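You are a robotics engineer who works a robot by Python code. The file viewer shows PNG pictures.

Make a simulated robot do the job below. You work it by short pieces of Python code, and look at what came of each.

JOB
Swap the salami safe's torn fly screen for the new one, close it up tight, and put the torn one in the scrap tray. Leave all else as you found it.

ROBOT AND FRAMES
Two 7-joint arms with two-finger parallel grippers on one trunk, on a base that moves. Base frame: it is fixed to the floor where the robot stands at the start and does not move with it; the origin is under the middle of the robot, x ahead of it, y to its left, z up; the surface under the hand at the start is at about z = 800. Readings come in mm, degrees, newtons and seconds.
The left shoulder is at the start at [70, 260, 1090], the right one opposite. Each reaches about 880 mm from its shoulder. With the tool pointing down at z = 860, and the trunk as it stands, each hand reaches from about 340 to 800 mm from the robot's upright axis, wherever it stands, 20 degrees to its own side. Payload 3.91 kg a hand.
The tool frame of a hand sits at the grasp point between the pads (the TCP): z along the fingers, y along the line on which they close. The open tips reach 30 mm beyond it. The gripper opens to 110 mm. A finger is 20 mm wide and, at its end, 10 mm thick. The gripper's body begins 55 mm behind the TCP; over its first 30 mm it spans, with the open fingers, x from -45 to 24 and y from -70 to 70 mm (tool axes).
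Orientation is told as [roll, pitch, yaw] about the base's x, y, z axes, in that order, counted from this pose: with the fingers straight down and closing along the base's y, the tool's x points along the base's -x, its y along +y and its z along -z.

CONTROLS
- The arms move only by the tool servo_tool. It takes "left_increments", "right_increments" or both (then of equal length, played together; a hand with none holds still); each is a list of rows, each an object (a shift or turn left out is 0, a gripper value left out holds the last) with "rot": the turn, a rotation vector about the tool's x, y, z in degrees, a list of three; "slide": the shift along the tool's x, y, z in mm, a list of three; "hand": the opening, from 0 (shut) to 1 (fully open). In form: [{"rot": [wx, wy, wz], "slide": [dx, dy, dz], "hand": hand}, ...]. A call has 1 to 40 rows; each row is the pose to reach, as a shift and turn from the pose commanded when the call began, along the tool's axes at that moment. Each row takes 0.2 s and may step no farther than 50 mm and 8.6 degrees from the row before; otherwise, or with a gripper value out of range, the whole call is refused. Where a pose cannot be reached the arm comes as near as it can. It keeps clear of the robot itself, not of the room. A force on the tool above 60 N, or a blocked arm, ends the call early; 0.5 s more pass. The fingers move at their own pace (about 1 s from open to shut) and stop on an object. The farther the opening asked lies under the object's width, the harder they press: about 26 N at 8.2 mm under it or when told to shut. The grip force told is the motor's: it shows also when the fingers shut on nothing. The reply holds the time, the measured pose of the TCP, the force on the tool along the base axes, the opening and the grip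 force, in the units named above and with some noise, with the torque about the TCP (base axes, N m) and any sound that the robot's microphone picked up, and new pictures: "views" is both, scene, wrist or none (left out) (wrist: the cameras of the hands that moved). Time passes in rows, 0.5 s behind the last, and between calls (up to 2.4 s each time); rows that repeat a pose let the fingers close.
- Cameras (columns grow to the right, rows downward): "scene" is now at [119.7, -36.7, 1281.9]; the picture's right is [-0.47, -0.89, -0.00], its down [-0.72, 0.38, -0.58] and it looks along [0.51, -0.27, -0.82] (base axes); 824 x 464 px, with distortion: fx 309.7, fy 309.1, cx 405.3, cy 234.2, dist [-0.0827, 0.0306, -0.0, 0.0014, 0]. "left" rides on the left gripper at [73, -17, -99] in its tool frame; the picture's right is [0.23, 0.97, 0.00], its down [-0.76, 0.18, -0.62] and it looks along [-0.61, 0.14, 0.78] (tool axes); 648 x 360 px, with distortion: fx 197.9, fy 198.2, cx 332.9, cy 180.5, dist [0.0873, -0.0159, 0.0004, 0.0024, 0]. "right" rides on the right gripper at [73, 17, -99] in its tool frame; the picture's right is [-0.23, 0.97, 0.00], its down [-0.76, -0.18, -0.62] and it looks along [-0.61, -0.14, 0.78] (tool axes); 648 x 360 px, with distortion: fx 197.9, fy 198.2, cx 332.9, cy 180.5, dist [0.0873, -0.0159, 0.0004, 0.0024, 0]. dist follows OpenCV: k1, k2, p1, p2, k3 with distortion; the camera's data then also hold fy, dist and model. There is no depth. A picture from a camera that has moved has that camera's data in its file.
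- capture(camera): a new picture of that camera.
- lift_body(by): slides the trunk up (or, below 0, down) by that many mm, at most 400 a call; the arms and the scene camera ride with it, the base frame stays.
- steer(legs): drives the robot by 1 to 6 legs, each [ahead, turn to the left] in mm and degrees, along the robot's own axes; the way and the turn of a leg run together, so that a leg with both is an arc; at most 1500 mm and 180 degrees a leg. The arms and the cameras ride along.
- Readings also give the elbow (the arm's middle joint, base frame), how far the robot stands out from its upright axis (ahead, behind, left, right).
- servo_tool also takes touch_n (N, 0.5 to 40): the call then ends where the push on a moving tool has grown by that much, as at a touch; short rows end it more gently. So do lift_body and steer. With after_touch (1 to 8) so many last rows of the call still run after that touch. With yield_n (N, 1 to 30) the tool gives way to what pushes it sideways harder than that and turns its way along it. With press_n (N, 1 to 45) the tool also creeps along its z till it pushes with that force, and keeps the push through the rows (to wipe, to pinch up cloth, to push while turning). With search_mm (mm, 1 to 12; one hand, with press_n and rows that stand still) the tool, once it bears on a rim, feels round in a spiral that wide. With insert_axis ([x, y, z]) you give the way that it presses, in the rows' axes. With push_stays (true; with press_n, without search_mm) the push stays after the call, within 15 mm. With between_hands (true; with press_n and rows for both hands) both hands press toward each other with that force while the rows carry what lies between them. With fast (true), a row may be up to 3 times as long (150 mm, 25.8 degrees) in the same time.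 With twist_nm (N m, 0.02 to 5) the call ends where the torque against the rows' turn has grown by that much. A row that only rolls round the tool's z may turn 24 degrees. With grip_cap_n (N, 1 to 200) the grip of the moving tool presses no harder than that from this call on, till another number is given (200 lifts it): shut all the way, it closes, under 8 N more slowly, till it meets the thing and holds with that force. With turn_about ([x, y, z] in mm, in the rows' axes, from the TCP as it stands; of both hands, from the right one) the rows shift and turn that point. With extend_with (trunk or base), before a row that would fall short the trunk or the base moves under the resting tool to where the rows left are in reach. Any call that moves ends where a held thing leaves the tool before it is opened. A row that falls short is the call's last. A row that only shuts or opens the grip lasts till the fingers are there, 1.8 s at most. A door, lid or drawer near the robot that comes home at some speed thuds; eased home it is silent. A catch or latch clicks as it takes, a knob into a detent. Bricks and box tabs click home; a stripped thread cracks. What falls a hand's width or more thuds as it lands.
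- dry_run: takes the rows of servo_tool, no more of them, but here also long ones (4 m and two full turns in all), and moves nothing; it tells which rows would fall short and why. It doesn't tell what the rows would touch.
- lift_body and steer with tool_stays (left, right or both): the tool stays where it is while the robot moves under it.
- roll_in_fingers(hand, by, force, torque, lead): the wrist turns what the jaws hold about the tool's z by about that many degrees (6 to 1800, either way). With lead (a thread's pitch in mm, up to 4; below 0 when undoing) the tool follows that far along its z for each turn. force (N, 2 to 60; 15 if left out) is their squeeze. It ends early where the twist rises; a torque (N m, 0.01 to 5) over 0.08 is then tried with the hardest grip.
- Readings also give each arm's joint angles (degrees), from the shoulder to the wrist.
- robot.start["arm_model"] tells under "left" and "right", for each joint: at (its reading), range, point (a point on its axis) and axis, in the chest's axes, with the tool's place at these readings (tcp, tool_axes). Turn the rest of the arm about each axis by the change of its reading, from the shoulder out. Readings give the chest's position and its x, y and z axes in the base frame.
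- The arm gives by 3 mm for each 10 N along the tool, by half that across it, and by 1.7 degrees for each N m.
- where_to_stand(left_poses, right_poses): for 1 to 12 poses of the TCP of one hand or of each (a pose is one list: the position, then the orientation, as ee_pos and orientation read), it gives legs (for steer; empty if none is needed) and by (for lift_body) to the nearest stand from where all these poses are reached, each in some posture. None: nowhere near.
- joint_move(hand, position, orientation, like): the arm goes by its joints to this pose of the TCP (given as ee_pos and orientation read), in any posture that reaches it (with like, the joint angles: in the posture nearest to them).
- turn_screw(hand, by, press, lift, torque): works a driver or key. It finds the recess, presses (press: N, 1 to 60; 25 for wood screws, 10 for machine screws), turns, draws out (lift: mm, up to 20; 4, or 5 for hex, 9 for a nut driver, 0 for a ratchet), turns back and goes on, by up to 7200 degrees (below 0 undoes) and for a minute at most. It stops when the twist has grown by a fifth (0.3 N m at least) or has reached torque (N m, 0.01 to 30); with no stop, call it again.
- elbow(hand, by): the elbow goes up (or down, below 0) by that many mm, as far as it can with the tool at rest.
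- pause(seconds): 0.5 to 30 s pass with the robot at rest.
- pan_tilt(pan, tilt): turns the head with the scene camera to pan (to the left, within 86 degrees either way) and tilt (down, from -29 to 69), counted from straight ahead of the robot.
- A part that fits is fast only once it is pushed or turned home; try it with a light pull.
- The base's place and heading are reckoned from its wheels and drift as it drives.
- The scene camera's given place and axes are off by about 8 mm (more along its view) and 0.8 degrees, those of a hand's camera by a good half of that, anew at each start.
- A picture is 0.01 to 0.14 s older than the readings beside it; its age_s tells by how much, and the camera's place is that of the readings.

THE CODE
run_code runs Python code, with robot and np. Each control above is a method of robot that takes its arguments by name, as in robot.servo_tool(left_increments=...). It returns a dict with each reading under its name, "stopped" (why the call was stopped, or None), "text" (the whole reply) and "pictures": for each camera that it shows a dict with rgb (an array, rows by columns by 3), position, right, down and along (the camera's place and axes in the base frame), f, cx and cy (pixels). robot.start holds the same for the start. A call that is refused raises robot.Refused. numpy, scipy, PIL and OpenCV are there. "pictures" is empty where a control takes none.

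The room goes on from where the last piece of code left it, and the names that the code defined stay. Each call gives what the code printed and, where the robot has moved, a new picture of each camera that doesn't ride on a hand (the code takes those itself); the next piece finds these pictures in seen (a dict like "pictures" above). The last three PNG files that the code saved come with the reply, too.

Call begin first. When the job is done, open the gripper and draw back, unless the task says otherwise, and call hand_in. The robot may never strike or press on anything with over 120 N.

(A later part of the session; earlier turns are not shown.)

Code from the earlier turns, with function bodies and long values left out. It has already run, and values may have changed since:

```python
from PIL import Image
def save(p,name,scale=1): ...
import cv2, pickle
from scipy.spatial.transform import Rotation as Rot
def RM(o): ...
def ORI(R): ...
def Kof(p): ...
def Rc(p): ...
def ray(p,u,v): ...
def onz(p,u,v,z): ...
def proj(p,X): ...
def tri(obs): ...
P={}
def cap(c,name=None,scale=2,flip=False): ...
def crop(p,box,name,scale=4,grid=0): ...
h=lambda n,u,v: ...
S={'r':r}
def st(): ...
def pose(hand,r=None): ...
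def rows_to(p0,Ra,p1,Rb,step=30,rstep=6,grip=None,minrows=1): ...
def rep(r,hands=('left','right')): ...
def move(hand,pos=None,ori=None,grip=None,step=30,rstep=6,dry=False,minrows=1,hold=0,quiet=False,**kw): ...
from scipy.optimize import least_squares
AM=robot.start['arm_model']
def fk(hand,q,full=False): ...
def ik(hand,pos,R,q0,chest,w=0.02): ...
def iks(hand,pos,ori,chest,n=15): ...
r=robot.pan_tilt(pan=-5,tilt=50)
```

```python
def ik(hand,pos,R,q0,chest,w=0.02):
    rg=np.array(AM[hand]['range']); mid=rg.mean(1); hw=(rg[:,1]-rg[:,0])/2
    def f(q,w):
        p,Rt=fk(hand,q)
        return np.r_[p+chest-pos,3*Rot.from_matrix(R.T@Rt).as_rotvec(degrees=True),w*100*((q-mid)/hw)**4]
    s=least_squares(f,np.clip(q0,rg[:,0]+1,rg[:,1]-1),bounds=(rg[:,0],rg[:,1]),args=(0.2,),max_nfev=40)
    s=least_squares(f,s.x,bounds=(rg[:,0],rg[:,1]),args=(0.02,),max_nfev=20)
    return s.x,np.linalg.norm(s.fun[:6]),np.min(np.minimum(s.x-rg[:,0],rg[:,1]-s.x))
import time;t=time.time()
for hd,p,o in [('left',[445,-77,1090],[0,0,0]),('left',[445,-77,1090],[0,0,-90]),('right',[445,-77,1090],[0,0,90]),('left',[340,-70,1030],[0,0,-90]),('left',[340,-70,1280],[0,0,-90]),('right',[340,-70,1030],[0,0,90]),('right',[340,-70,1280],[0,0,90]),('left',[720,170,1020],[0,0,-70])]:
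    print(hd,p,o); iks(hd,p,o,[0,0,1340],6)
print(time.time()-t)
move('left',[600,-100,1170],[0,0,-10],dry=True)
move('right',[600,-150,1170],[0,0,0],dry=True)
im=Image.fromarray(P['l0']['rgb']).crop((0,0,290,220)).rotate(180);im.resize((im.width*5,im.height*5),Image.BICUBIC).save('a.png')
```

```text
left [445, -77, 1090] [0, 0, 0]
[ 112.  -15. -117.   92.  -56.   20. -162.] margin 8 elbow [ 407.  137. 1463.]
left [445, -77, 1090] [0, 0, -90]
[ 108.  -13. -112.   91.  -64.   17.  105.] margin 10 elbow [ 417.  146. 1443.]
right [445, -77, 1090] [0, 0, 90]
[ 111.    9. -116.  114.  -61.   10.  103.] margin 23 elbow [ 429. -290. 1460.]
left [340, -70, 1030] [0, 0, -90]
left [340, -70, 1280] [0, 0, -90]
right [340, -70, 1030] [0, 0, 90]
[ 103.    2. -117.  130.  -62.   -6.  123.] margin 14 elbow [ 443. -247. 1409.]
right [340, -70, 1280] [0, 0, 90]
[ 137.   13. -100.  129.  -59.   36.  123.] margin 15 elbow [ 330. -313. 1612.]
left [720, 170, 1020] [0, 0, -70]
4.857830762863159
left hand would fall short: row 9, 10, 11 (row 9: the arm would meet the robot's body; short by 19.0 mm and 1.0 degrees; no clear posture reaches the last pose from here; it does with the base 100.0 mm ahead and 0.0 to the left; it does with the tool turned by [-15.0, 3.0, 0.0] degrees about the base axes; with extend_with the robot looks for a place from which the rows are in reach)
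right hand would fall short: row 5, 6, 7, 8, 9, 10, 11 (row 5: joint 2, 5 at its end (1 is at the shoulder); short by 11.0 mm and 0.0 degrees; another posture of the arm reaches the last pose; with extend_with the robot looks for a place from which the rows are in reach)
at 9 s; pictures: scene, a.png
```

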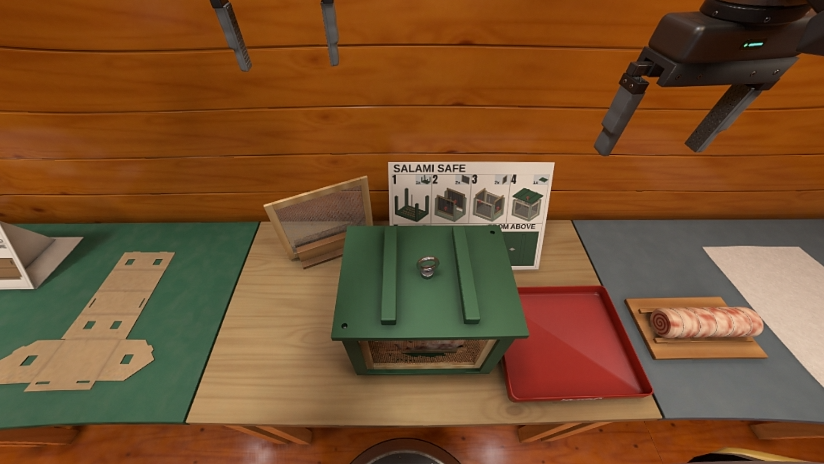

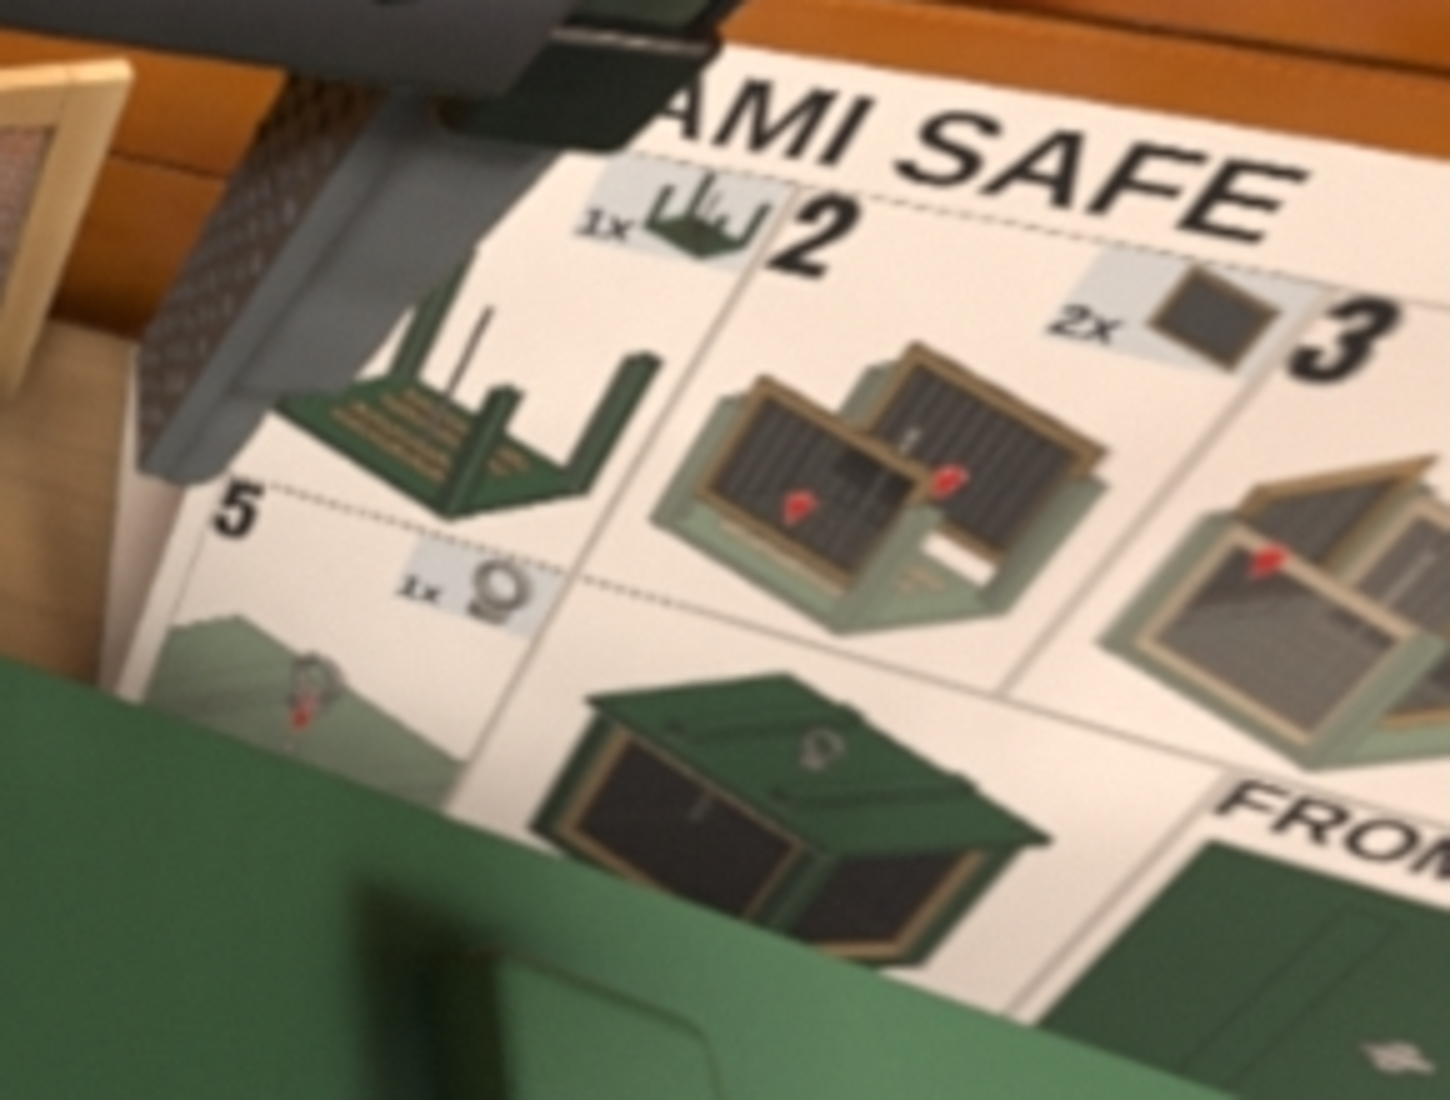

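```python
TL=tri([h('s1',512,267),h('s0',17,267),h('s2',1003,250),h('s4',527,410),h('l1',786,250),h('r1',1287,255)]);print('scr TL',TL)
TR=tri([h('s1',776,225),h('s0',392,134),h('l0',528,414),h('s2',1299,301),h('r0',1198,551),h('s4',733,351),h('l1',579,271),h('r1',992,358)]);print('scr TR',TR)
print(np.linalg.norm(TL[0]-TR[0]),(TL[0]+TR[0])/2)
print('scr BL',tri([h('s1',575,443),h('s4',584,520),h('s2',967,425),h('l1',750,192),h('l0',790,258)]))
print('lid FL',tri([h('s1',622,539),h('s0',309,526),h('s4',663,675)]))
print('lid FR',tri([h('s1',1275,574),h('s0',950,322),h('s4',1058,670)]))
print('lid BL',tri([h('s1',712,295),h('s0',332,232),h('l0',611,185),h('s2',1208,355),h('s4',694,452),h('l1',639,104),h('r1',1116,210)]))
print('lid BR',tri([h('s1',1132,315),h('s0',789,133),h('r0',841,447),h('s4',1002,451),h('r1',763,267)]))
print('ring c',tri([h('s1',938,356),h('s0',593,218),h('s4',856,526),h('s3',818,703),h('r1',995,108)]))
print('base FL',tri([h('s1',706,722),h('s0',534,671),h('s4',716,749)]))
print('base FR',tri([h('s1',1087,750),h('s0',882,543),h('s4',978,746)]))
print('tray',[onz(*h('s4',u,v),822) for u,v in [(1020,800),(1305,790),(1208,572)]], [onz(*h('r1',u,v),822) for u,v in [(720,192),(522,220)]])
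c=(TL[0]+TR[0])/2
for hd,p,o in [('left',c,[0,0,-65]),('left',c,[0,0,115]),('left',[345,-70,1030],[0,0,-94]),('left',[345,-70,1030],[0,0,86])]:
    for cz in (1200,1340):
        print(hd,p,o,cz); iks(hd,p,o,[0,0,cz],8)
print(robot.where_to_stand(left_poses=[[*c,0,0,-65],[c[0],c[1],c[2]+80,0,0,-65],[345,-70,1030,0,0,-94],[345,-70,1280,0,0,-94]])['text'])
print(robot.where_to_stand(left_poses=[[*c,0,0,115],[c[0],c[1],c[2]+80,0,0,115],[345,-70,1030,0,0,86],[345,-70,1280,0,0,86]])['text'])
```

```text
scr TL (array([ 684.8,  284.2, 1025.3]), [2.8, 6.3, 1.3, 3.8, 5.6, 6.3])
scr TR (array([ 768.9,   34.5, 1027. ]), [2.3, 5.5, 2.5, 2.8, 3.7, 5.0, 2.6, 2.7])
263.3739266486834 [ 726.9  159.3 1026.1]
scr BL (array([679.3, 276.8, 801.6]), [5.8, 3.6, 0.9, 8.0, 2.3])
lid FL (array([ 327.4,   92.9, 1063.1]), [2.5, 1.8, 0.8])
lid FR (array([ 304.5, -218.3, 1063.3]), [1.7, 2.4, 1.3])
lid BL (array([ 575.3,   75.5, 1053. ]), [2.2, 5.3, 0.9, 4.2, 3.8, 0.7, 4.7])
lid BR (array([ 554.7, -247.9, 1049.2]), [0.7, 2.2, 1.9, 4.1, 0.7])
ring c (array([ 447.5,  -74.6, 1083.2]), [1.4, 5.5, 3.0, 4.7, 2.9])
base FL (array([331. ,  79.5, 837.4]), [2.1, 1.3, 0.9])
base FR (array([ 314. , -209.2,  818.3]), [2.0, 2.4, 1.1])
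tray [array([ 254.4, -240.1,  822. ]), array([ 230.2, -554.5,  822. ]), array([ 502.8, -580. ,  822. ])] [array([ 536.4, -269. ,  822. ]), array([ 507.6, -578.7,  822. ])]
left [ 726.9  159.3 1026.1] [0, 0, -65] 1200
[  84.   -5.   10.   15.  -51. -104.  -12.] margin 11 elbow [ 448.  234. 1192.]
[  83.  -12.  -14.   18.   50. -106. -100.] margin 9 elbow [ 439.  175. 1182.]
left [ 726.9  159.3 1026.1] [0, 0, -65] 1340
[ 70.  -5.  -1.  22. -33. -92. -27.] margin 18 elbow [ 434.  227. 1238.]
left [ 726.9  159.3 1026.1] [0, 0, 115] 1200
[  83.  -12.  -14.   18.   50. -106.   80.] margin 9 elbow [ 439.  175. 1183.]
left [ 726.9  159.3 1026.1] [0, 0, 115] 1340
[ 66. -10.  -7.  28.  25. -96. 102.] margin 13 elbow [ 423.  190. 1219.]
left [345, -70, 1030] [0, 0, -94] 1200
left [345, -70, 1030] [0, 0, -94] 1340
left [345, -70, 1030] [0, 0, 86] 1200
[ 123.  -12. -103.  112.  -59.   22.  -58.] margin 11 elbow [ 380.  152. 1390.]
left [345, -70, 1030] [0, 0, 86] 1340
[ 100.  -16. -110.  107.  -65.    3.  -62.] margin 7 elbow [ 422.  130. 1394.]
legs: [[75.0, 0.0], [0.0, -15.0]]
by: 0.0
legs: [[75.0, 0.0], [0.0, -15.0]]
by: 0.0
at 9 s; pictures: scene
```

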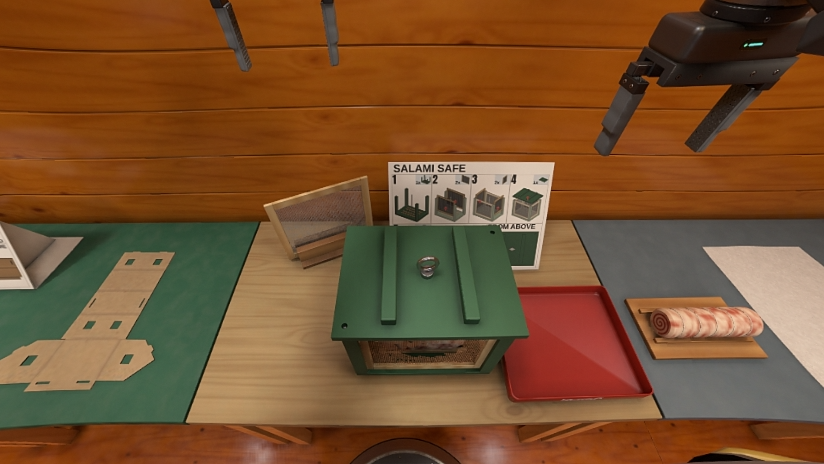

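```python
def wts(name,**kw):
    r=robot.where_to_stand(**kw); print(name,'->',r['text'].replace('\n',' '))
wts('L stand',left_poses=[[*c,0,0,115],[c[0],c[1],c[2]+60,0,0,115]])
wts('L slot',left_poses=[[345,-65,1030,0,0,86],[345,-65,1280,0,0,86]])
wts('L slot-',left_poses=[[345,-65,1030,0,0,-94],[345,-65,1280,0,0,-94]])
wts('R slot',right_poses=[[345,-65,1030,0,0,86],[345,-65,1280,0,0,86]])
wts('R slot-',right_poses=[[345,-65,1030,0,0,-94],[345,-65,1280,0,0,-94]])
wts('R nut',right_poses=[[447,-75,1085,0,0,86],[447,-75,1085,0,0,0],[447,-75,1085,0,0,-90]])
wts('L nut',left_poses=[[447,-75,1085,0,0,86],[447,-75,1085,0,0,0],[447,-75,1085,0,0,-90]])
wts('L lid',left_poses=[[450,-10,1085,0,0,-4],[450,-10,1150,0,0,-4],[450,340,1150,0,0,-4],[450,340,845,0,0,-4]])
wts('R stand',right_poses=[[*c,0,0,115],[c[0],c[1],c[2]+60,0,0,115]])
wts('R stand+slot',right_poses=[[*c,0,0,115],[c[0],c[1],c[2]+60,0,0,115],[345,-65,1030,0,0,86],[345,-65,1280,0,0,86]])
```

```text
L stand -> legs: [[150.0, 0.0]] by: 0.0
L slot -> legs: [] by: 0.0
L slot- -> legs: [] by: 0.0
R slot -> legs: [] by: 0.0
R slot- -> legs: [] by: 0.0
R nut -> legs: [] by: -100.0
L nut -> legs: [] by: -100.0
L lid -> legs: [] by: -100.0
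R stand -> legs: [[0.0, 26.6], [167.7, 0.0], [0.0, -11.6]] by: 0.0
R stand+slot -> legs: [[0.0, -90.0], [-375.0, 0.0], [0.0, 120.0]] by: 0.0
at 9 s; pictures: scene
```

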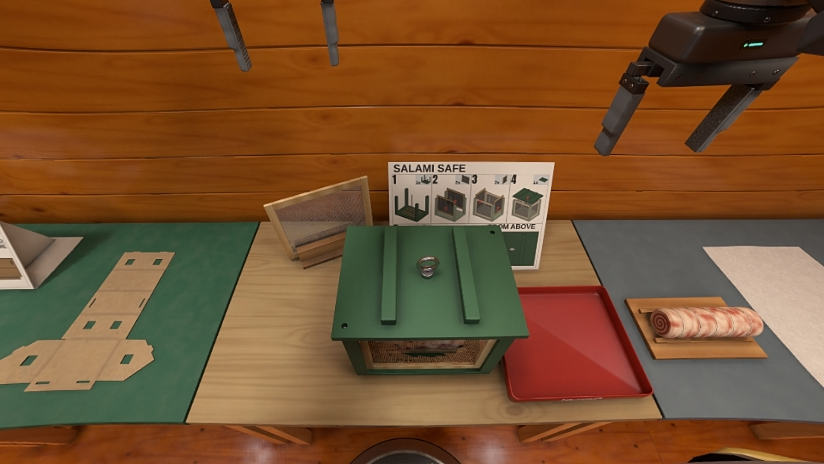

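```python
def dry(hand,wps):
    p0,Ra=pose(hand); rows=[]
    for p,o in wps:
        rows.append({'slide':[float(x) for x in Ra.T@(np.array(p,float)-p0)],'rot':[float(x) for x in Rot.from_matrix(Ra.T@RM(o)).as_rotvec(degrees=True)]})
    r=robot.dry_run(**{hand+'_increments':rows}); print(hand,r['text']); return r
dry('left',[([c[0],c[1],1100],[0,0,-70]),(c,[0,0,-70])])
dry('left',[([c[0],c[1],1100],[0,0,110]),(c,[0,0,110])])
dry('left',[([600,150,1200],[0,0,110])])
dry('left',[([450,-10,1200],[0,0,0]),([450,-10,1085],[0,0,0])])
dry('left',[([450,50,1300],[0,0,0]),([345,-65,1280],[0,0,86]),([345,-65,1030],[0,0,86])])
dry('right',[([447,-75,1200],[0,0,0]),([447,-75,1085],[0,0,0])])
dry('right',[([447,-75,1200],[0,0,86]),([447,-75,1085],[0,0,86])])
print([x for x in dir(robot) if not x.startswith('_')])
```

```text
left left hand would fall short: row 1, 2 (row 1: joint 3 at its end (1 is at the shoulder); short by 60.0 mm and 13.0 degrees; another posture of the arm reaches the last pose; with extend_with the robot looks for a place from which the rows are in reach)
left left hand would fall short: row 1, 2 (row 1: joint 5, 7 at its end (1 is at the shoulder); short by 202.0 mm and 67.0 degrees; another posture of the arm reaches the last pose; with extend_with the robot looks for a place from which the rows are in reach)
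left left hand would fall short: row 1 (row 1: joint 5, 7 at its end (1 is at the shoulder); short by 144.0 mm and 78.0 degrees; another posture of the arm reaches the last pose; with extend_with the robot looks for a place from which the rows are in reach)
left left hand would fall short: row 1, 2 (row 1: joint 5, 7 at its end (1 is at the shoulder); short by 103.0 mm and 0.0 degrees; another posture of the arm reaches the last pose; with extend_with the robot looks for a place from which the rows are in reach)
left left hand would fall short: row 1, 2, 3 (row 1: joint 5, 7 at its end (1 is at the shoulder); short by 45.0 mm and 0.0 degrees; another posture of the arm reaches the last pose; with extend_with the robot looks for a place from which the rows are in reach)
right right hand would fall short: row 1, 2 (row 1: joint 2, 5, 7 at its end (1 is at the shoulder); short by 195.0 mm and 0.0 degrees; another posture of the arm reaches the last pose; with extend_with the robot looks for a place from which the rows are in reach)
right right hand would fall short: row 1, 2 (row 1: joint 2, 5 at its end (1 is at the shoulder); short by 167.0 mm and 48.0 degrees; another posture of the arm reaches the last pose; with extend_with the robot looks for a place from which the rows are in reach)
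['Refused', 'start']
at 9 s; pictures: scene
```

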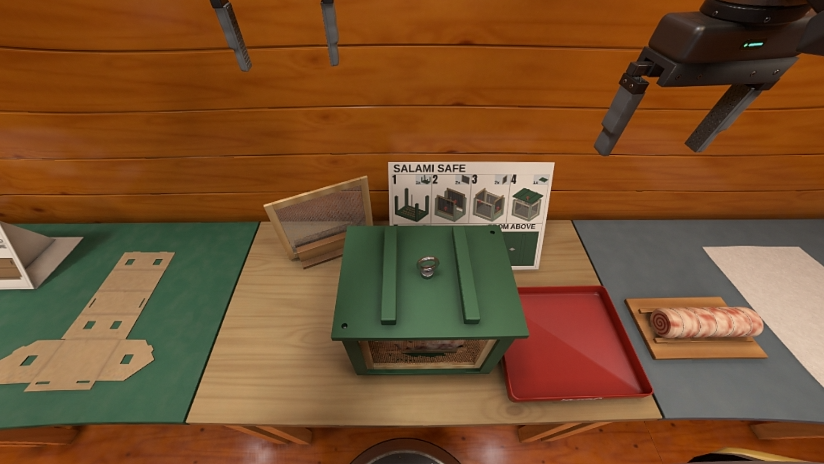

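```python
def rodr(a,t):
    K=np.array([[0,-a[2],a[1]],[a[2],0,-a[0]],[-a[1],a[0],0]]); return np.eye(3)+np.sin(t)*K+(1-np.cos(t))*K@K
MD={hd:dict(a=np.array(AM[hd]['axis'])/np.linalg.norm(AM[hd]['axis'],axis=1)[:,None],p=np.array(AM[hd]['point']),at=np.array(AM[hd]['at']),rg=np.array(AM[hd]['range']),tcp=np.array(AM[hd]['tcp']),T=np.array(AM[hd]['tool_axes']).T) for hd in AM}
def fkj(hand,q):
    m=MD[hand];R=np.eye(3);t=np.zeros(3);pts=np.zeros((7,3));ax=np.zeros((7,3))
    for i in range(7):
        pts[i]=R@m['p'][i]+t;ax[i]=R@m['a'][i]
        Ri=rodr(m['a'][i],np.radians(q[i]-m['at'][i])); t=R@(m['p'][i]-Ri@m['p'][i])+t;R=R@Ri
    pos=R@m['tcp']+t
    J=np.vstack([np.cross(ax,pos-pts).T,200*ax.T])
    return pos,R@m['T'],J,pts
def ik2(hand,pos,R,q,chest,it=80,center=0.3):
    rg=MD[hand]['rg'];mid=rg.mean(1);hw=(rg[:,1]-rg[:,0])/2;q=np.array(q,float)
    for k in range(it):
        p,Rt,J,_=fkj(hand,q)
        e=np.r_[pos-chest-p,200*cv2.Rodrigues(R@Rt.T)[0][:,0]]
        Jp=J.T@np.linalg.inv(J@J.T+100*np.eye(6))
        g=-((q-mid)/hw)**7*center*(k<it-8)
        dq=Jp@e+(np.eye(7)-Jp@J)@g
        dq*=min(1,0.35/np.abs(dq).max()); q=np.clip(q+np.degrees(dq),rg[:,0],rg[:,1])
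    return q,np.linalg.norm(e),np.min(np.minimum(q-rg[:,0],rg[:,1]-q))
def iks(hand,pos,ori,chest,n=40):
    rg=MD[hand]['rg'];out=[];rs=np.random.RandomState(1)
    for i in range(n):
        q,e,m=ik2(hand,np.array(pos,float),RM(ori),rg[:,0]+rs.rand(7)*(rg[:,1]-rg[:,0]),np.array(chest,float),60)
        if e<2 and not any(np.abs(q-o[0]).max()<20 for o in out): out.append((q,m))
    print(hand,np.round(pos),ori,chest)
    for q,m in out: print('   ',np.round(q),'margin',round(m),'elbow',np.round(fkj(hand,q)[3][3]+chest))
    return out
t=time.time()
for cz in (1240,1340):
  for hd,p,o in [('left',c,[0,0,110]),('left',c,[0,0,-70]),('left',[345,-65,1030],[0,0,86]),('left',[345,-65,1280],[0,0,86]),('left',[450,-10,1085],[0,0,0]),('left',[450,340,845],[0,0,0]),('right',[447,-75,1085],[0,0,86]),('right',[345,-65,1030],[0,0,86])]:
    iks(hd,p,o,[0,0,cz],30)
print(time.time()-t)
```

```text
left [ 727.  159. 1026.] [0, 0, 110] [0, 0, 1240]
    [  76.  -11.  -14.   26.   45. -106.   81.] margin 9 elbow [ 436.  182. 1178.]
    [  69.   -8.   -5.   42.    5. -111.  115.] margin 4 elbow [ 430.  204. 1135.]
left [ 727.  159. 1026.] [0, 0, -70] [0, 0, 1240]
    [ 81.  -4.   6.  14. -51. -98. -16.] margin 12 elbow [ 448.  236. 1214.]
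    [  80.  -13.  -10.   17.   50. -101. -105.] margin 10 elbow [ 437.  172. 1205.]
left [ 345  -65 1030] [0, 0, 86] [0, 0, 1240]
    [ 116.  -13. -104.  112.  -62.   16.  -58.] margin 10 elbow [ 400.  148. 1391.]
left [ 345  -65 1280] [0, 0, 86] [0, 0, 1240]
    [148.  -6. -98.  98. -63.  54. -71.] margin 17 elbow [ 274.  191. 1553.]
left [ 450  -10 1085] [0, 0, 0] [0, 0, 1240]
    [ 128.   -5. -119.  103.  -50.   29. -161.] margin 11 elbow [ 376.  203. 1457.]
left [450 340 845] [0, 0, 0] [0, 0, 1240]
    [  83.   49. -107.  109.  -70.  -12.  148.] margin 14 elbow [ 337.  526. 1196.]
right [ 447  -75 1085] [0, 0, 86] [0, 0, 1240]
    [ 122.   10. -111.  114.  -64.   23.  107.] margin 20 elbow [ 397. -300. 1429.]
right [ 345  -65 1030] [0, 0, 86] [0, 0, 1240]
    [ 117.    5. -108.  133.  -61.   10.  130.] margin 11 elbow [ 414. -267. 1401.]
left [ 727.  159. 1026.] [0, 0, 110] [0, 0, 1340]
    [ 67. -11.  -7.  26.  28. -94.  94.] margin 12 elbow [ 424.  187. 1225.]
    [ 64.  -8.  -4.  34.   2. -98. 117.] margin 15 elbow [ 420.  206. 1203.]
left [ 727.  159. 1026.] [0, 0, -70] [0, 0, 1340]
    [ 71.  -5.  -1.  19. -35. -90. -30.] margin 17 elbow [ 436.  229. 1245.]
    [ 67. -11.  -7.  26.  29. -94. -87.] margin 12 elbow [ 424.  187. 1226.]
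left [ 345  -65 1030] [0, 0, 86] [0, 0, 1340]
    [ 100.  -15. -110.  108.  -66.    2.  -62.] margin 8 elbow [ 425.  135. 1390.]
left [ 345  -65 1280] [0, 0, 86] [0, 0, 1340]
    [133.  -7. -94. 107. -65.  37. -63.] margin 16 elbow [ 344.  182. 1591.]
left [ 450  -10 1085] [0, 0, 0] [0, 0, 1340]
    [ 114.   -6. -121.  102.  -53.   16. -163.] margin 9 elbow [ 418.  194. 1475.]
left [450 340 845] [0, 0, 0] [0, 0, 1340]
    [ 63.  46. -95.  94. -66. -20. 135.] margin 18 elbow [ 322.  511. 1207.]
    [  10.   -3.   21.   99.  -19. -108.   -2.] margin 7 elbow [161. 254. 972.]
    [   8.    8.   -1.   99.   26. -109.  -25.] margin 6 elbow [152. 313. 973.]
    [   8.    3.    9.  100.    6. -108.  -15.] margin 7 elbow [151. 286. 970.]
right [ 447  -75 1085] [0, 0, 86] [0, 0, 1340]
    [ 108.    9. -113.  113.  -65.    9.  106.] margin 19 elbow [ 433. -292. 1445.]
right [ 345  -65 1030] [0, 0, 86] [0, 0, 1340]
    [ 101.    3. -114.  128.  -65.   -6.  126.] margin 16 elbow [ 445. -250. 1399.]
15.885385990142822
at 9 s; pictures: none, as the robot has not moved
```

```python
def inrob(p,o,hdg,bx=0,by=0):
    Rz=Rot.from_euler('z',hdg,degrees=True).as_matrix()
    return Rz.T@(np.array(p,float)-[bx,by,0]),Rz.T@RM(o)
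qA=np.array([110,5,-115,100,-62,15,0.])
def best(hand,p,R,cz):
    o=[]
    for q7 in (-120,0,120):
        q0=qA.copy();q0[6]=q7
        q,e,m=ik2(hand,p,R,q0,np.array([0,0,cz]),70)
        o.append((m if e<2 else -e,q))
    return max(o,key=lambda x:x[0])
keys=[('stand','left',c,[0,0,110]),('standup','left',c+[0,0,70],[0,0,110]),('Lslot','left',[345,-65,1030],[0,0,86]),('Lslotup','left',[345,-65,1280],[0,0,86]),('Lnut','left',[447,-75,1085],[0,0,86]),('Lpark','left',[430,250,845],[0,0,0]),('Rslot','right',[345,-65,1030],[0,0,86]),('Rslotup','right',[345,-65,1280],[0,0,86]),('Rnut','right',[447,-75,1085],[0,0,86]),('Rtray','right',[300,-410,830],[0,0,86])]
for hdg,bx in [(-15,0),(-20,0),(-25,0),(-15,40),(-20,30)]:
  for cz in (1240,1340):
    print(hdg,bx,cz,end=': ')
    for n,hd,p,o in keys:
        pp,R=inrob(p,o,hdg,bx); m,q=best(hd,pp,R,cz); print(n,round(m),end='; ')
    print()
```

```text
-15 0 1240: stand 11; standup 8; Lslot 17; Lslotup 19; Lnut 21; Lpark 0; Rslot 16; Rslotup 20; Rnut 16; Rtray 16; 
-15 0 1340: code10:21: RuntimeWarning: divide by zero encountered in scalar divide
  dq*=min(1,0.35/np.abs(dq).max()); q=np.clip(q+np.degrees(dq),rg[:,0],rg[:,1])
stand 14; standup 12; Lslot 19; Lslotup 22; Lnut 20; Lpark 16; Rslot 14; Rslotup 21; Rnut 15; Rtray 21; 
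-20 0 1240: stand 10; standup 8; Lslot 12; Lslotup 19; Lnut 20; Lpark -3; Rslot 12; Rslotup 18; Rnut 10; Rtray 17; 
-20 0 1340: stand 14; standup 11; Lslot 17; Lslotup 18; Lnut 19; Lpark 16; Rslot 9; Rslotup 17; Rnut 9; Rtray 21; 
-25 0 1240: stand 9; standup 6; Lslot 8; Lslotup 18; Lnut 19; Lpark -2; Rslot 7; Rslotup 14; Rnut 5; Rtray 17; 
-25 0 1340: stand 13; standup 10; Lslot 12; Lslotup 13; Lnut 19; Lpark 17; Rslot 5; Rslotup 13; Rnut 3; Rtray 20; 
-15 40 1240: stand 12; standup 10; Lslot 12; Lslotup 20; Lnut 22; Lpark -26; Rslot 15; Rslotup 20; Rnut 18; Rtray 16; 
-15 40 1340: stand 14; standup 13; Lslot 16; Lslotup 18; Lnut 20; Lpark 11; Rslot 12; Rslotup 23; Rnut 16; Rtray 22; 
-20 30 1240: stand 11; standup 8; Lslot 9; Lslotup 19; Lnut 21; Lpark -21; Rslot 11; Rslotup 21; Rnut 12; Rtray 16; 
-20 30 1340: stand 14; standup 12; Lslot 14; Lslotup 14; Lnut 20; Lpark 13; Rslot 9; Rslotup 18; Rnut 11; Rtray 21;
at 9 s; pictures: none, as the robot has not moved
```

```python
import warnings; warnings.filterwarnings('ignore')
def simpath(hand,q,wps,cz,hdg=0,bx=0,n=6):
    for (p0,o0),(p1,o1) in zip(wps[:-1],wps[1:]):
        for s in np.linspace(0,1,n+1)[1:]:
            pp,R=inrob(np.array(p0)*(1-s)+np.array(p1)*s,np.array(o0)*(1-s)+np.array(o1)*s,hdg,bx)
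            q,e,m=ik2(hand,pp,R,q,np.array([0,0,cz]),14,0.1)
            if s in(0.5,1) or e>2: print('  ',np.round(pp),np.round(q),round(e),round(m))
    return q
for hdg,bx,cz in [(-15,0,1340),(-20,0,1340),(-20,0,1400),(-15,50,1340)]:
    print(hdg,bx,cz)
    pp,R=inrob([345,-65,1280],[0,0,86],hdg,bx); m,q=best('left',pp,R,cz)
    simpath('left',q,[([345,-65,1280],[0,0,86]),([450,250,1280],[0,0,100]),([550,250,1100],[0,0,100]),(c+[0,0,70],[0,0,110]),(c,[0,0,110])],cz,hdg,bx)
```

```text
-15 0 1340
   [ 360.  192. 1280.] [ 138.   31. -105.  136.  -67.   36.  -56.] 0 8
   [ 370.  358. 1280.] [ 149.   53. -122.  132.  -82.   36.  -83.] 0 2
   [ 418.  371. 1190.] [ 133.   53. -126.  126.  -76.   20.  -88.] 0 8
   [ 467.  384. 1100.] [ 116.   52. -124.  114.  -72.    9.  -97.] 0 12
   [ 564.  363. 1098.] [ 109.   40. -121.   90.  -71.   15. -102.] 0 13
   [ 661.  342. 1096.] [ 103.   22. -125.   55.  -72.   27. -112.] 0 12
   [ 661.  342. 1061.] [  99.   23. -123.   53.  -70.   24. -112.] 0 14
   [ 661.  342. 1026.] [  95.   22. -121.   51.  -69.   22. -114.] 0 15
-20 0 1340
   [ 342.  223. 1280.] [ 140.   37. -105.  141.  -68.   37.  -51.] 0 3
   [ 337.  389. 1280.] [ 157.   59. -128.  136.  -84.   37.  -82.] 2 0
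   [ 384.  406. 1190.] [ 139.   61. -129.  130.  -80.   20.  -87.] 0 4
   [ 431.  423. 1100.] [ 119.   60. -126.  118.  -74.    7.  -96.] 0 10
   [ 530.  411. 1098.] [ 111.   48. -122.   95.  -73.   13. -100.] 0 11
   [ 629.  398. 1096.] [ 105.   32. -124.   64.  -72.   22. -108.] 0 12
   [ 629.  398. 1061.] [ 101.   33. -122.   63.  -71.   20. -109.] 0 13
   [ 629.  398. 1026.] [  96.   33. -120.   61.  -69.   17. -110.] 0 15
-20 0 1400
   [ 342.  223. 1280.] [ 133.   35. -109.  144.  -66.   25.  -48.] 7 0
   [ 340.  278. 1280.] [ 136.   45. -113.  144.  -70.   26.  -56.] 14 0
   [ 339.  334. 1280.] [ 140.   55. -118.  144.  -76.   27.  -66.] 5 0
   [ 337.  389. 1280.] [ 145.   63. -124.  141.  -83.   27.  -77.] 0 1
   [ 384.  406. 1190.] [ 127.   63. -127.  131.  -77.   10.  -86.] 0 7
   [ 431.  423. 1100.] [ 107.   61. -123.  116.  -71.   -0.  -98.] 0 13
   [ 530.  411. 1098.] [ 101.   49. -118.   93.  -70.    7. -101.] 0 14
   [ 629.  398. 1096.] [  97.   33. -119.   61.  -70.   17. -110.] 0 14
   [ 629.  398. 1061.] [  93.   32. -118.   59.  -68.   15. -111.] 0 16
   [ 629.  398. 1026.] [  88.   31. -116.   55.  -66.   14. -113.] 0 18
-15 50 1340
   [ 312.  179. 1280.] [138.  31. -97. 144. -64.  38. -42.] 2 0
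   [ 315.  235. 1280.] [ 141.   40. -101.  144.  -68.   40.  -49.] 15 0
   [ 318.  290. 1280.] [ 145.   49. -107.  144.  -74.   41.  -60.] 12 0
   [ 322.  345. 1280.] [ 150.   57. -114.  143.  -82.   40.  -72.] 0 1
   [ 370.  358. 1190.] [ 135.   56. -123.  138.  -77.   20.  -78.] 0 6
   [ 418.  371. 1100.] [ 117.   55. -124.  126.  -72.    6.  -88.] 0 12
   [ 515.  350. 1098.] [ 111.   44. -121.  104.  -71.   11.  -93.] 0 13
   [ 613.  329. 1096.] [ 106.   30. -121.   76.  -71.   19. -100.] 0 13
   [ 613.  329. 1061.] [ 102.   30. -120.   75.  -69.   16. -100.] 0 15
   [ 613.  329. 1026.] [  97.   30. -118.   73.  -68.   13. -102.] 0 16
at 9 s; pictures: none, as the robot has not moved
```

```python
r=robot.steer(legs=[[0,-15]]); rep(r); print(r['robot x, y, heading'],r['chest position'],r['chest axes'],r['stands out'])
r=robot.pan_tilt(pan=10,tilt=55); P['s5']=r['pictures']['scene']; save(P['s5'],'s5.png',2); S['r']=r
```

```text
left pos [ 600.4  -49.9 1398.7] ori [  0.    0.  -14.8] F [ 0.2  0.2 -0.2] T [-0.02, 0.03, 0.01] open 109.9 grip 0.1 q [ 137  -11 -146   51  -78   74  134]
right pos [ 320.1 -420.6 1360.9] ori [ -0.1   0.  -15. ] F [ 1.1 -0.6  0. ] T [-0.01, -0.02, -0.06] open 109.5 grip 0.1 q [-17 147  36 116 -64  48 156]
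[-1.0, -0.9, -14.6] [0.9, 0.7, 1339.8] [[0.9666, -0.2562, -0.0003], [0.2562, 0.9666, -0.0004], [0.0004, 0.0003, 1.0]] [647.0, 284.0, 327.0, 532.0]
at 12 s; pictures: scene, s5.png
```

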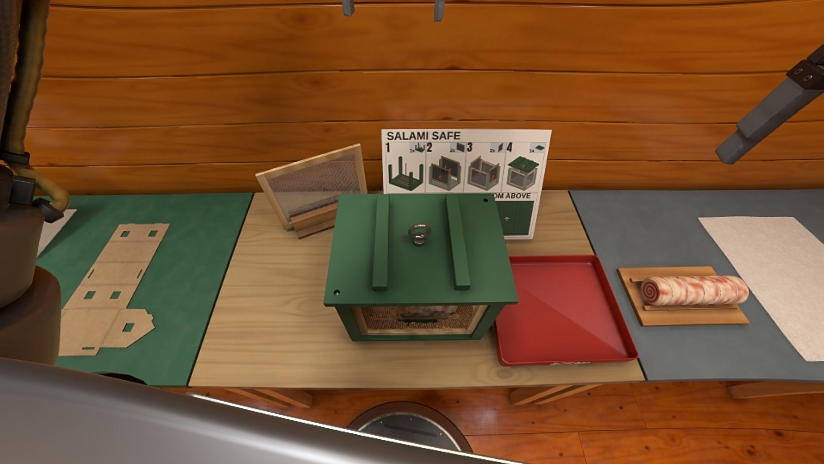

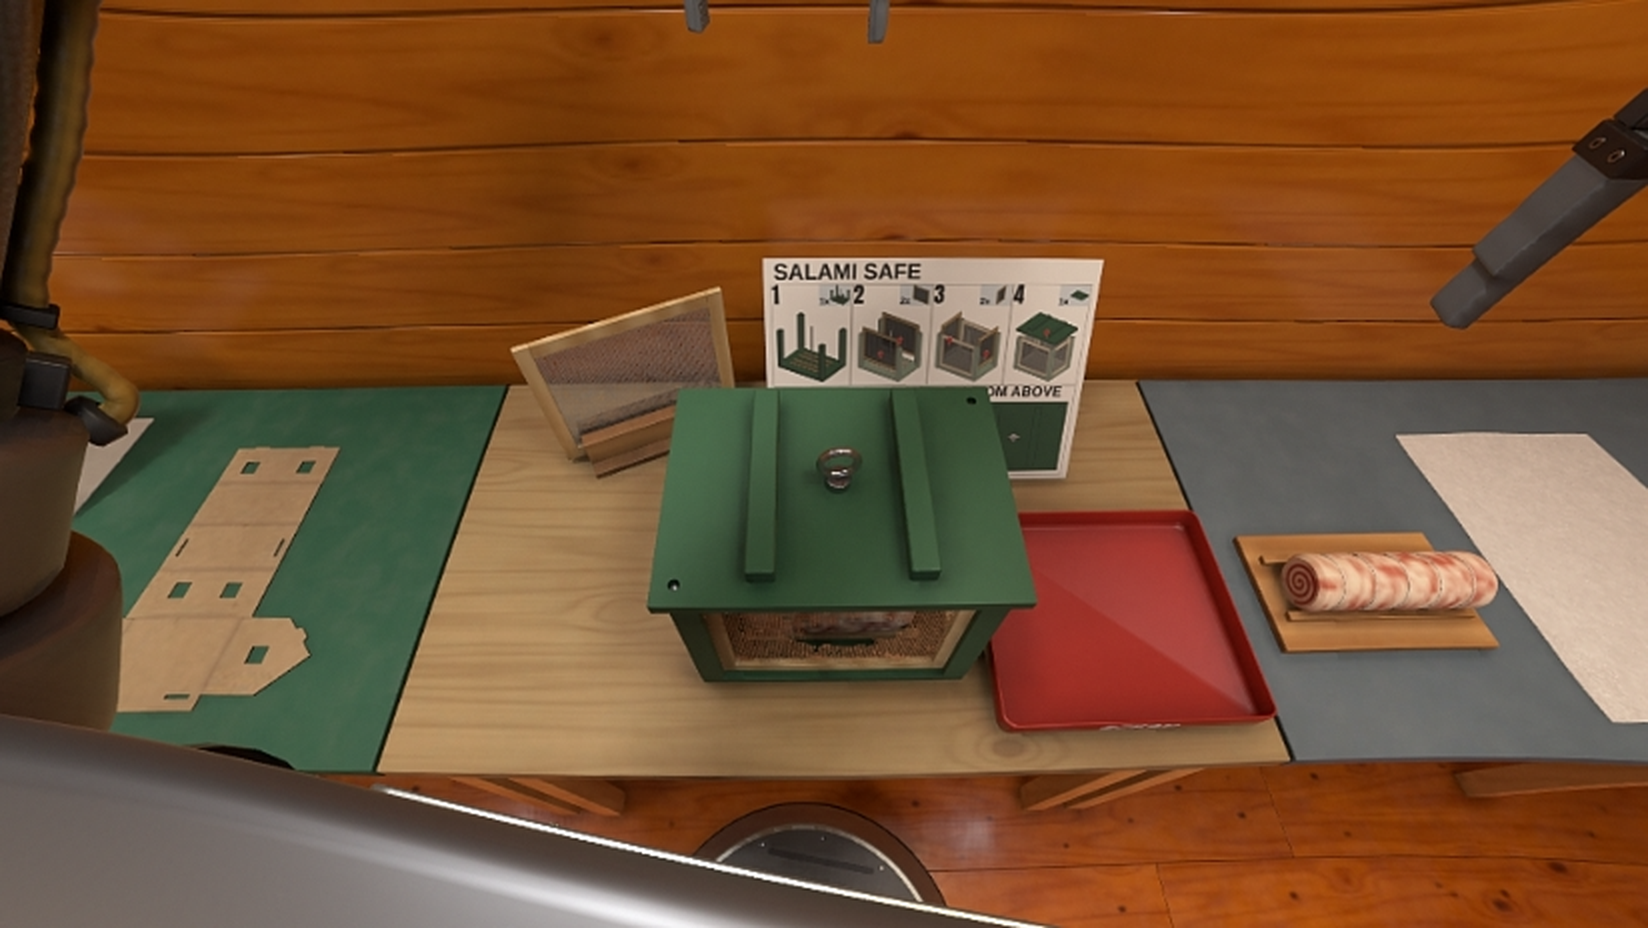

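```python
def chestframe(r=None):
    r=r or S['r']; return np.array(r['chest position'],float),np.array(r['chest axes'],float).T
def solve(hand,p,o,q0=None,it=70):
    cp,cR=chestframe(); R=o if np.shape(o)==(3,3) else RM(o)
    pp=cR.T@(np.array(p,float)-cp); RR=cR.T@R
    if q0 is not None: return ik2(hand,pp,RR,np.array(q0,float),np.zeros(3),it)
    out=[]
    for q7 in (-120,0,120):
        q=qA.copy();q[6]=q7; out.append(ik2(hand,pp,RR,q,np.zeros(3),it))
    return max(out,key=lambda x:x[2] if x[1]<2 else -x[1])
q,e,m=solve('right',[400,-430,1330],[0,0,60]);print(q,e,m)
try:
    r=robot.joint_move(hand='right',position=[400,-430,1330],orientation=[0,0,60],like=[float(x) for x in q]); rep(r)
except robot.Refused as ex: print('refused',ex)
q,e,m=solve('left',[480,60,1330],[0,0,86]);print(q,e,m)
try:
    r=robot.joint_move(hand='left',position=[480,60,1330],orientation=[0,0,86],like=[float(x) for x in q]); rep(r)
except robot.Refused as ex: print('refused',ex)
cap('left','l2');cap('right','r2')
```

```text
[ 144.1   32.3 -130.2  100.6  -76.7   41.6   72.1] 3.592459381734991e-13 7.344041905328353
refused it found no way there; nothing moved
[ 142.4   23.6 -116.1  111.9  -69.6   42.8  -84.2] 1.5441027167711304e-13 14.415094162918265
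left pos [ 478.9   59.2 1329.6] ori [ 0.   0.  85.7] F [0.2 0.4 0. ] T [0.0, 0.04, 0.03] open 109.9 grip 0.1 q [ 143   23 -117  112  -69   43  -84]
right pos [ 319.4 -420.9 1359.7] ori [ -0.1   0.  -15. ] F [-0.4 -0.2  0.6] T [-0.01, 0.03, 0.01] open 109.5 grip 0.1 q [-17 147  36 116 -64  49 156]
at 17 s; pictures: scene, l2.png, r2.png
```

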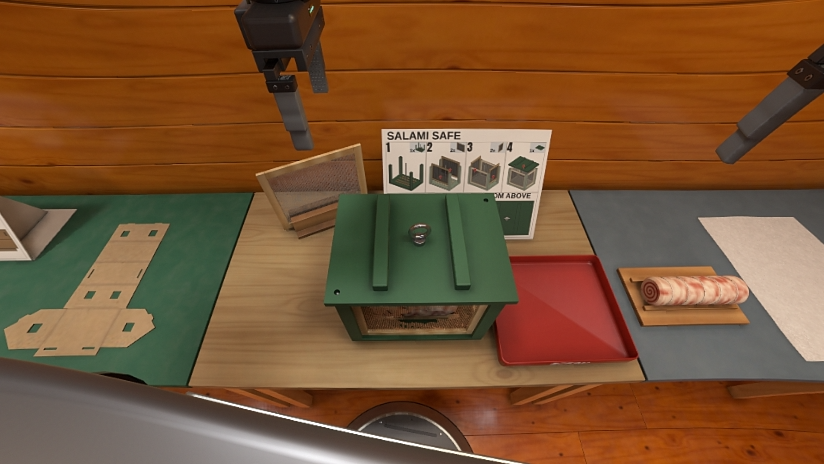

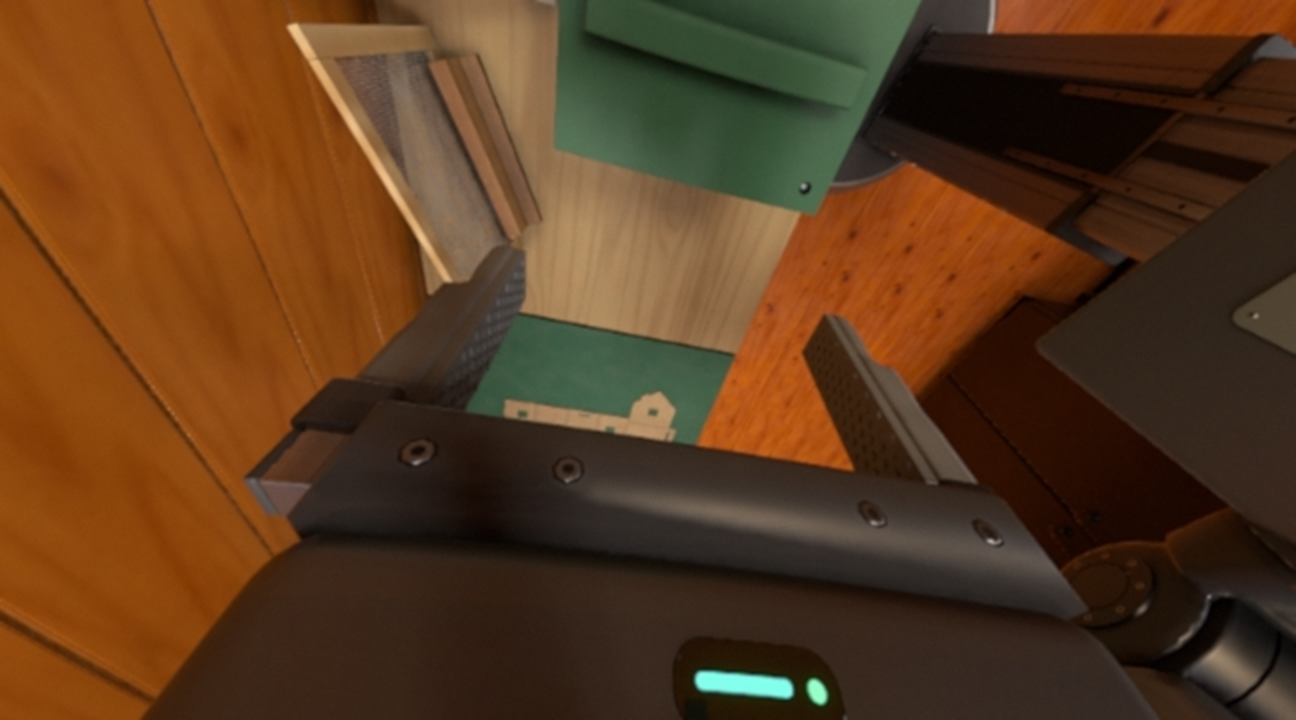

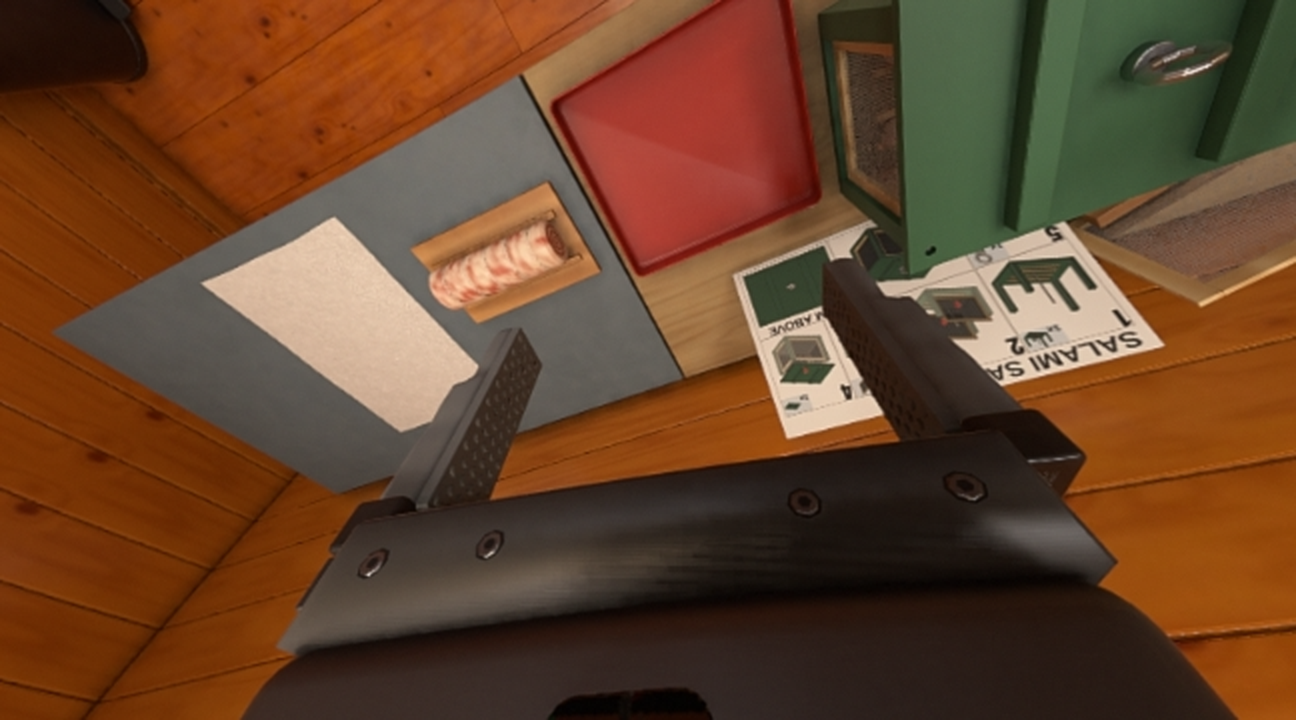

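```python
def fkw(hand,q):
    cp,cR=chestframe(); p,R,J,pts=fkj(hand,np.array(q,float)); return cR@p+cp,ORI(cR@R),cR@pts[3]+cp
qc=np.array(S['r']['right_joint angles']); qa=np.array([0,110,15,110,-70,20,120.]); qb=np.array([130,70,-115,110,-70,20,100.]); qf=np.array([130,30,-120,110,-68,28,80.])
for a,b in [(qc,qa),(qa,qb),(qb,qf)]:
    for s in np.linspace(0,1,5): print(*[np.round(x) for x in fkw('right',a*(1-s)+b*s)])
    print()
```

```text
[ 319. -420. 1360.] [  0.  -0. -15.] [  67. -485. 1644.]
[ 318. -482. 1360.] [  4.  -8. -15.] [  26. -528. 1617.]
[ 310. -540. 1347.] [  6. -15. -16.] [ -11. -564. 1578.]
[ 299. -590. 1320.] [  7. -20. -16.] [ -40. -594. 1531.]
[ 290. -629. 1280.] [  8. -24. -15.] [ -60. -618. 1477.]

[ 290. -629. 1280.] [  8. -24. -15.] [ -60. -618. 1477.]
[ 262. -638. 1229.] [ 18. -26. -20.] [-100. -629. 1403.]
[ 299. -593. 1190.] [ 25. -27. -14.] [ -67. -642. 1348.]
[ 350. -540. 1195.] [ 21. -29.   2.] [  -1. -648. 1356.]
[ 371. -531. 1235.] [  6. -26.  18.] [  36. -636. 1430.]

[ 371. -531. 1235.] [  6. -26.  18.] [  36. -636. 1430.]
[ 395. -487. 1243.] [  1. -21.  33.] [  87. -616. 1466.]
[ 412. -441. 1246.] [ -2. -15.  47.] [ 136. -586. 1499.]
[ 422. -394. 1244.] [-3. -9. 60.] [ 181. -547. 1526.]
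[ 425. -349. 1238.] [-2. -2. 72.] [ 221. -499. 1547.]
at 17 s; pictures: none, as the robot has not moved
```

```python
def jm(hand,p,o,q):
    try:
        r=robot.joint_move(hand=hand,position=[float(x) for x in p],orientation=[float(x) for x in o],like=[float(x) for x in q]); rep(r,(hand,)); return True
    except robot.Refused as ex: print('refused',ex); return False
for q in (qa,qb,qf):
    p,o,_=fkw('right',q)
    if not jm('right',p,o,q): break
```

```text
right pos [ 289.3 -630.  1279.7] ori [  7.4 -24.3 -14.9] F [-0.1  0.3 -0.8] T [-0.01, -0.02, -0.03] open 109.5 grip 0.1 q [  1 110  14 110 -69  20 120]
right pos [ 371.4 -531.1 1236.3] ori [  6.6 -26.2  18.5] F [-1.1 -0.2 -0.5] T [0.0, -0.02, -0.01] open 109.5 grip 0.0 q [ 133   69 -120  110  -68   21  100]
right pos [ 426.4 -348.1 1238.7] ori [-1.7 -2.  72.4] F [ 0.  -0.8 -0.3] T [0.0, 0.01, 0.01] open 109.5 grip 0.0 q [ 130   30 -119  110  -68   28   80]
at 26 s; pictures: scene
```

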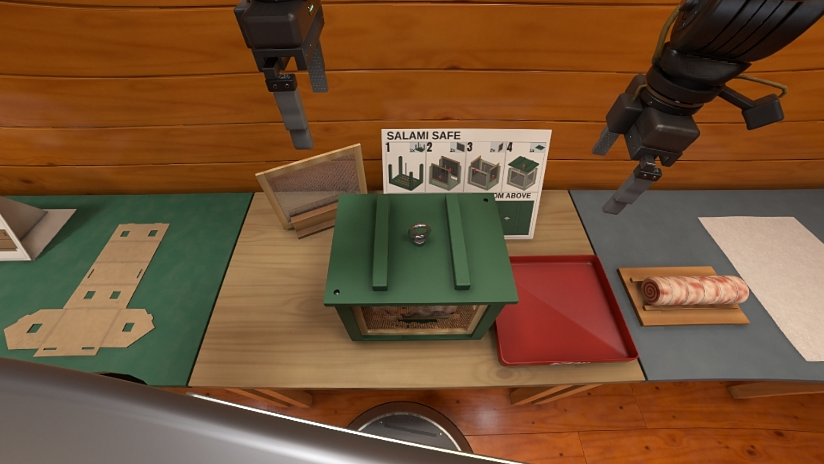

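```python
move('right',[430,-420,1060],[0,0,86]); cap('right','r3')
move('left',[447,-75,1180],[0,0,86],hold=2); cap('left','n86')
```

```text
right pos [ 429.3 -417.2 1058.3] ori [ 0.3  0.  85.9] F [-0.4  0.3  0.1] T [0.04, -0.01, 0.0] open 109.5 grip 0.0 q [ 109   34 -128  103  -61   10   55]
STOPPED None ["right joints allow a turn about the tool's z of: [120.0, -230.0]"]
left pos [ 449.2  -75.3 1179. ] ori [-0.3 -0.2 86.4] F [ 1.1 -0.3  0.2] T [-0.03, -0.01, -0.04] open 109.9 grip 0.1 q [ 123    4 -114  109  -60   24  -65]
STOPPED None ["left joints allow a turn about the tool's z of: [110.0, -240.0]"]
at 30 s; pictures: scene, r3.png, n86.png
```

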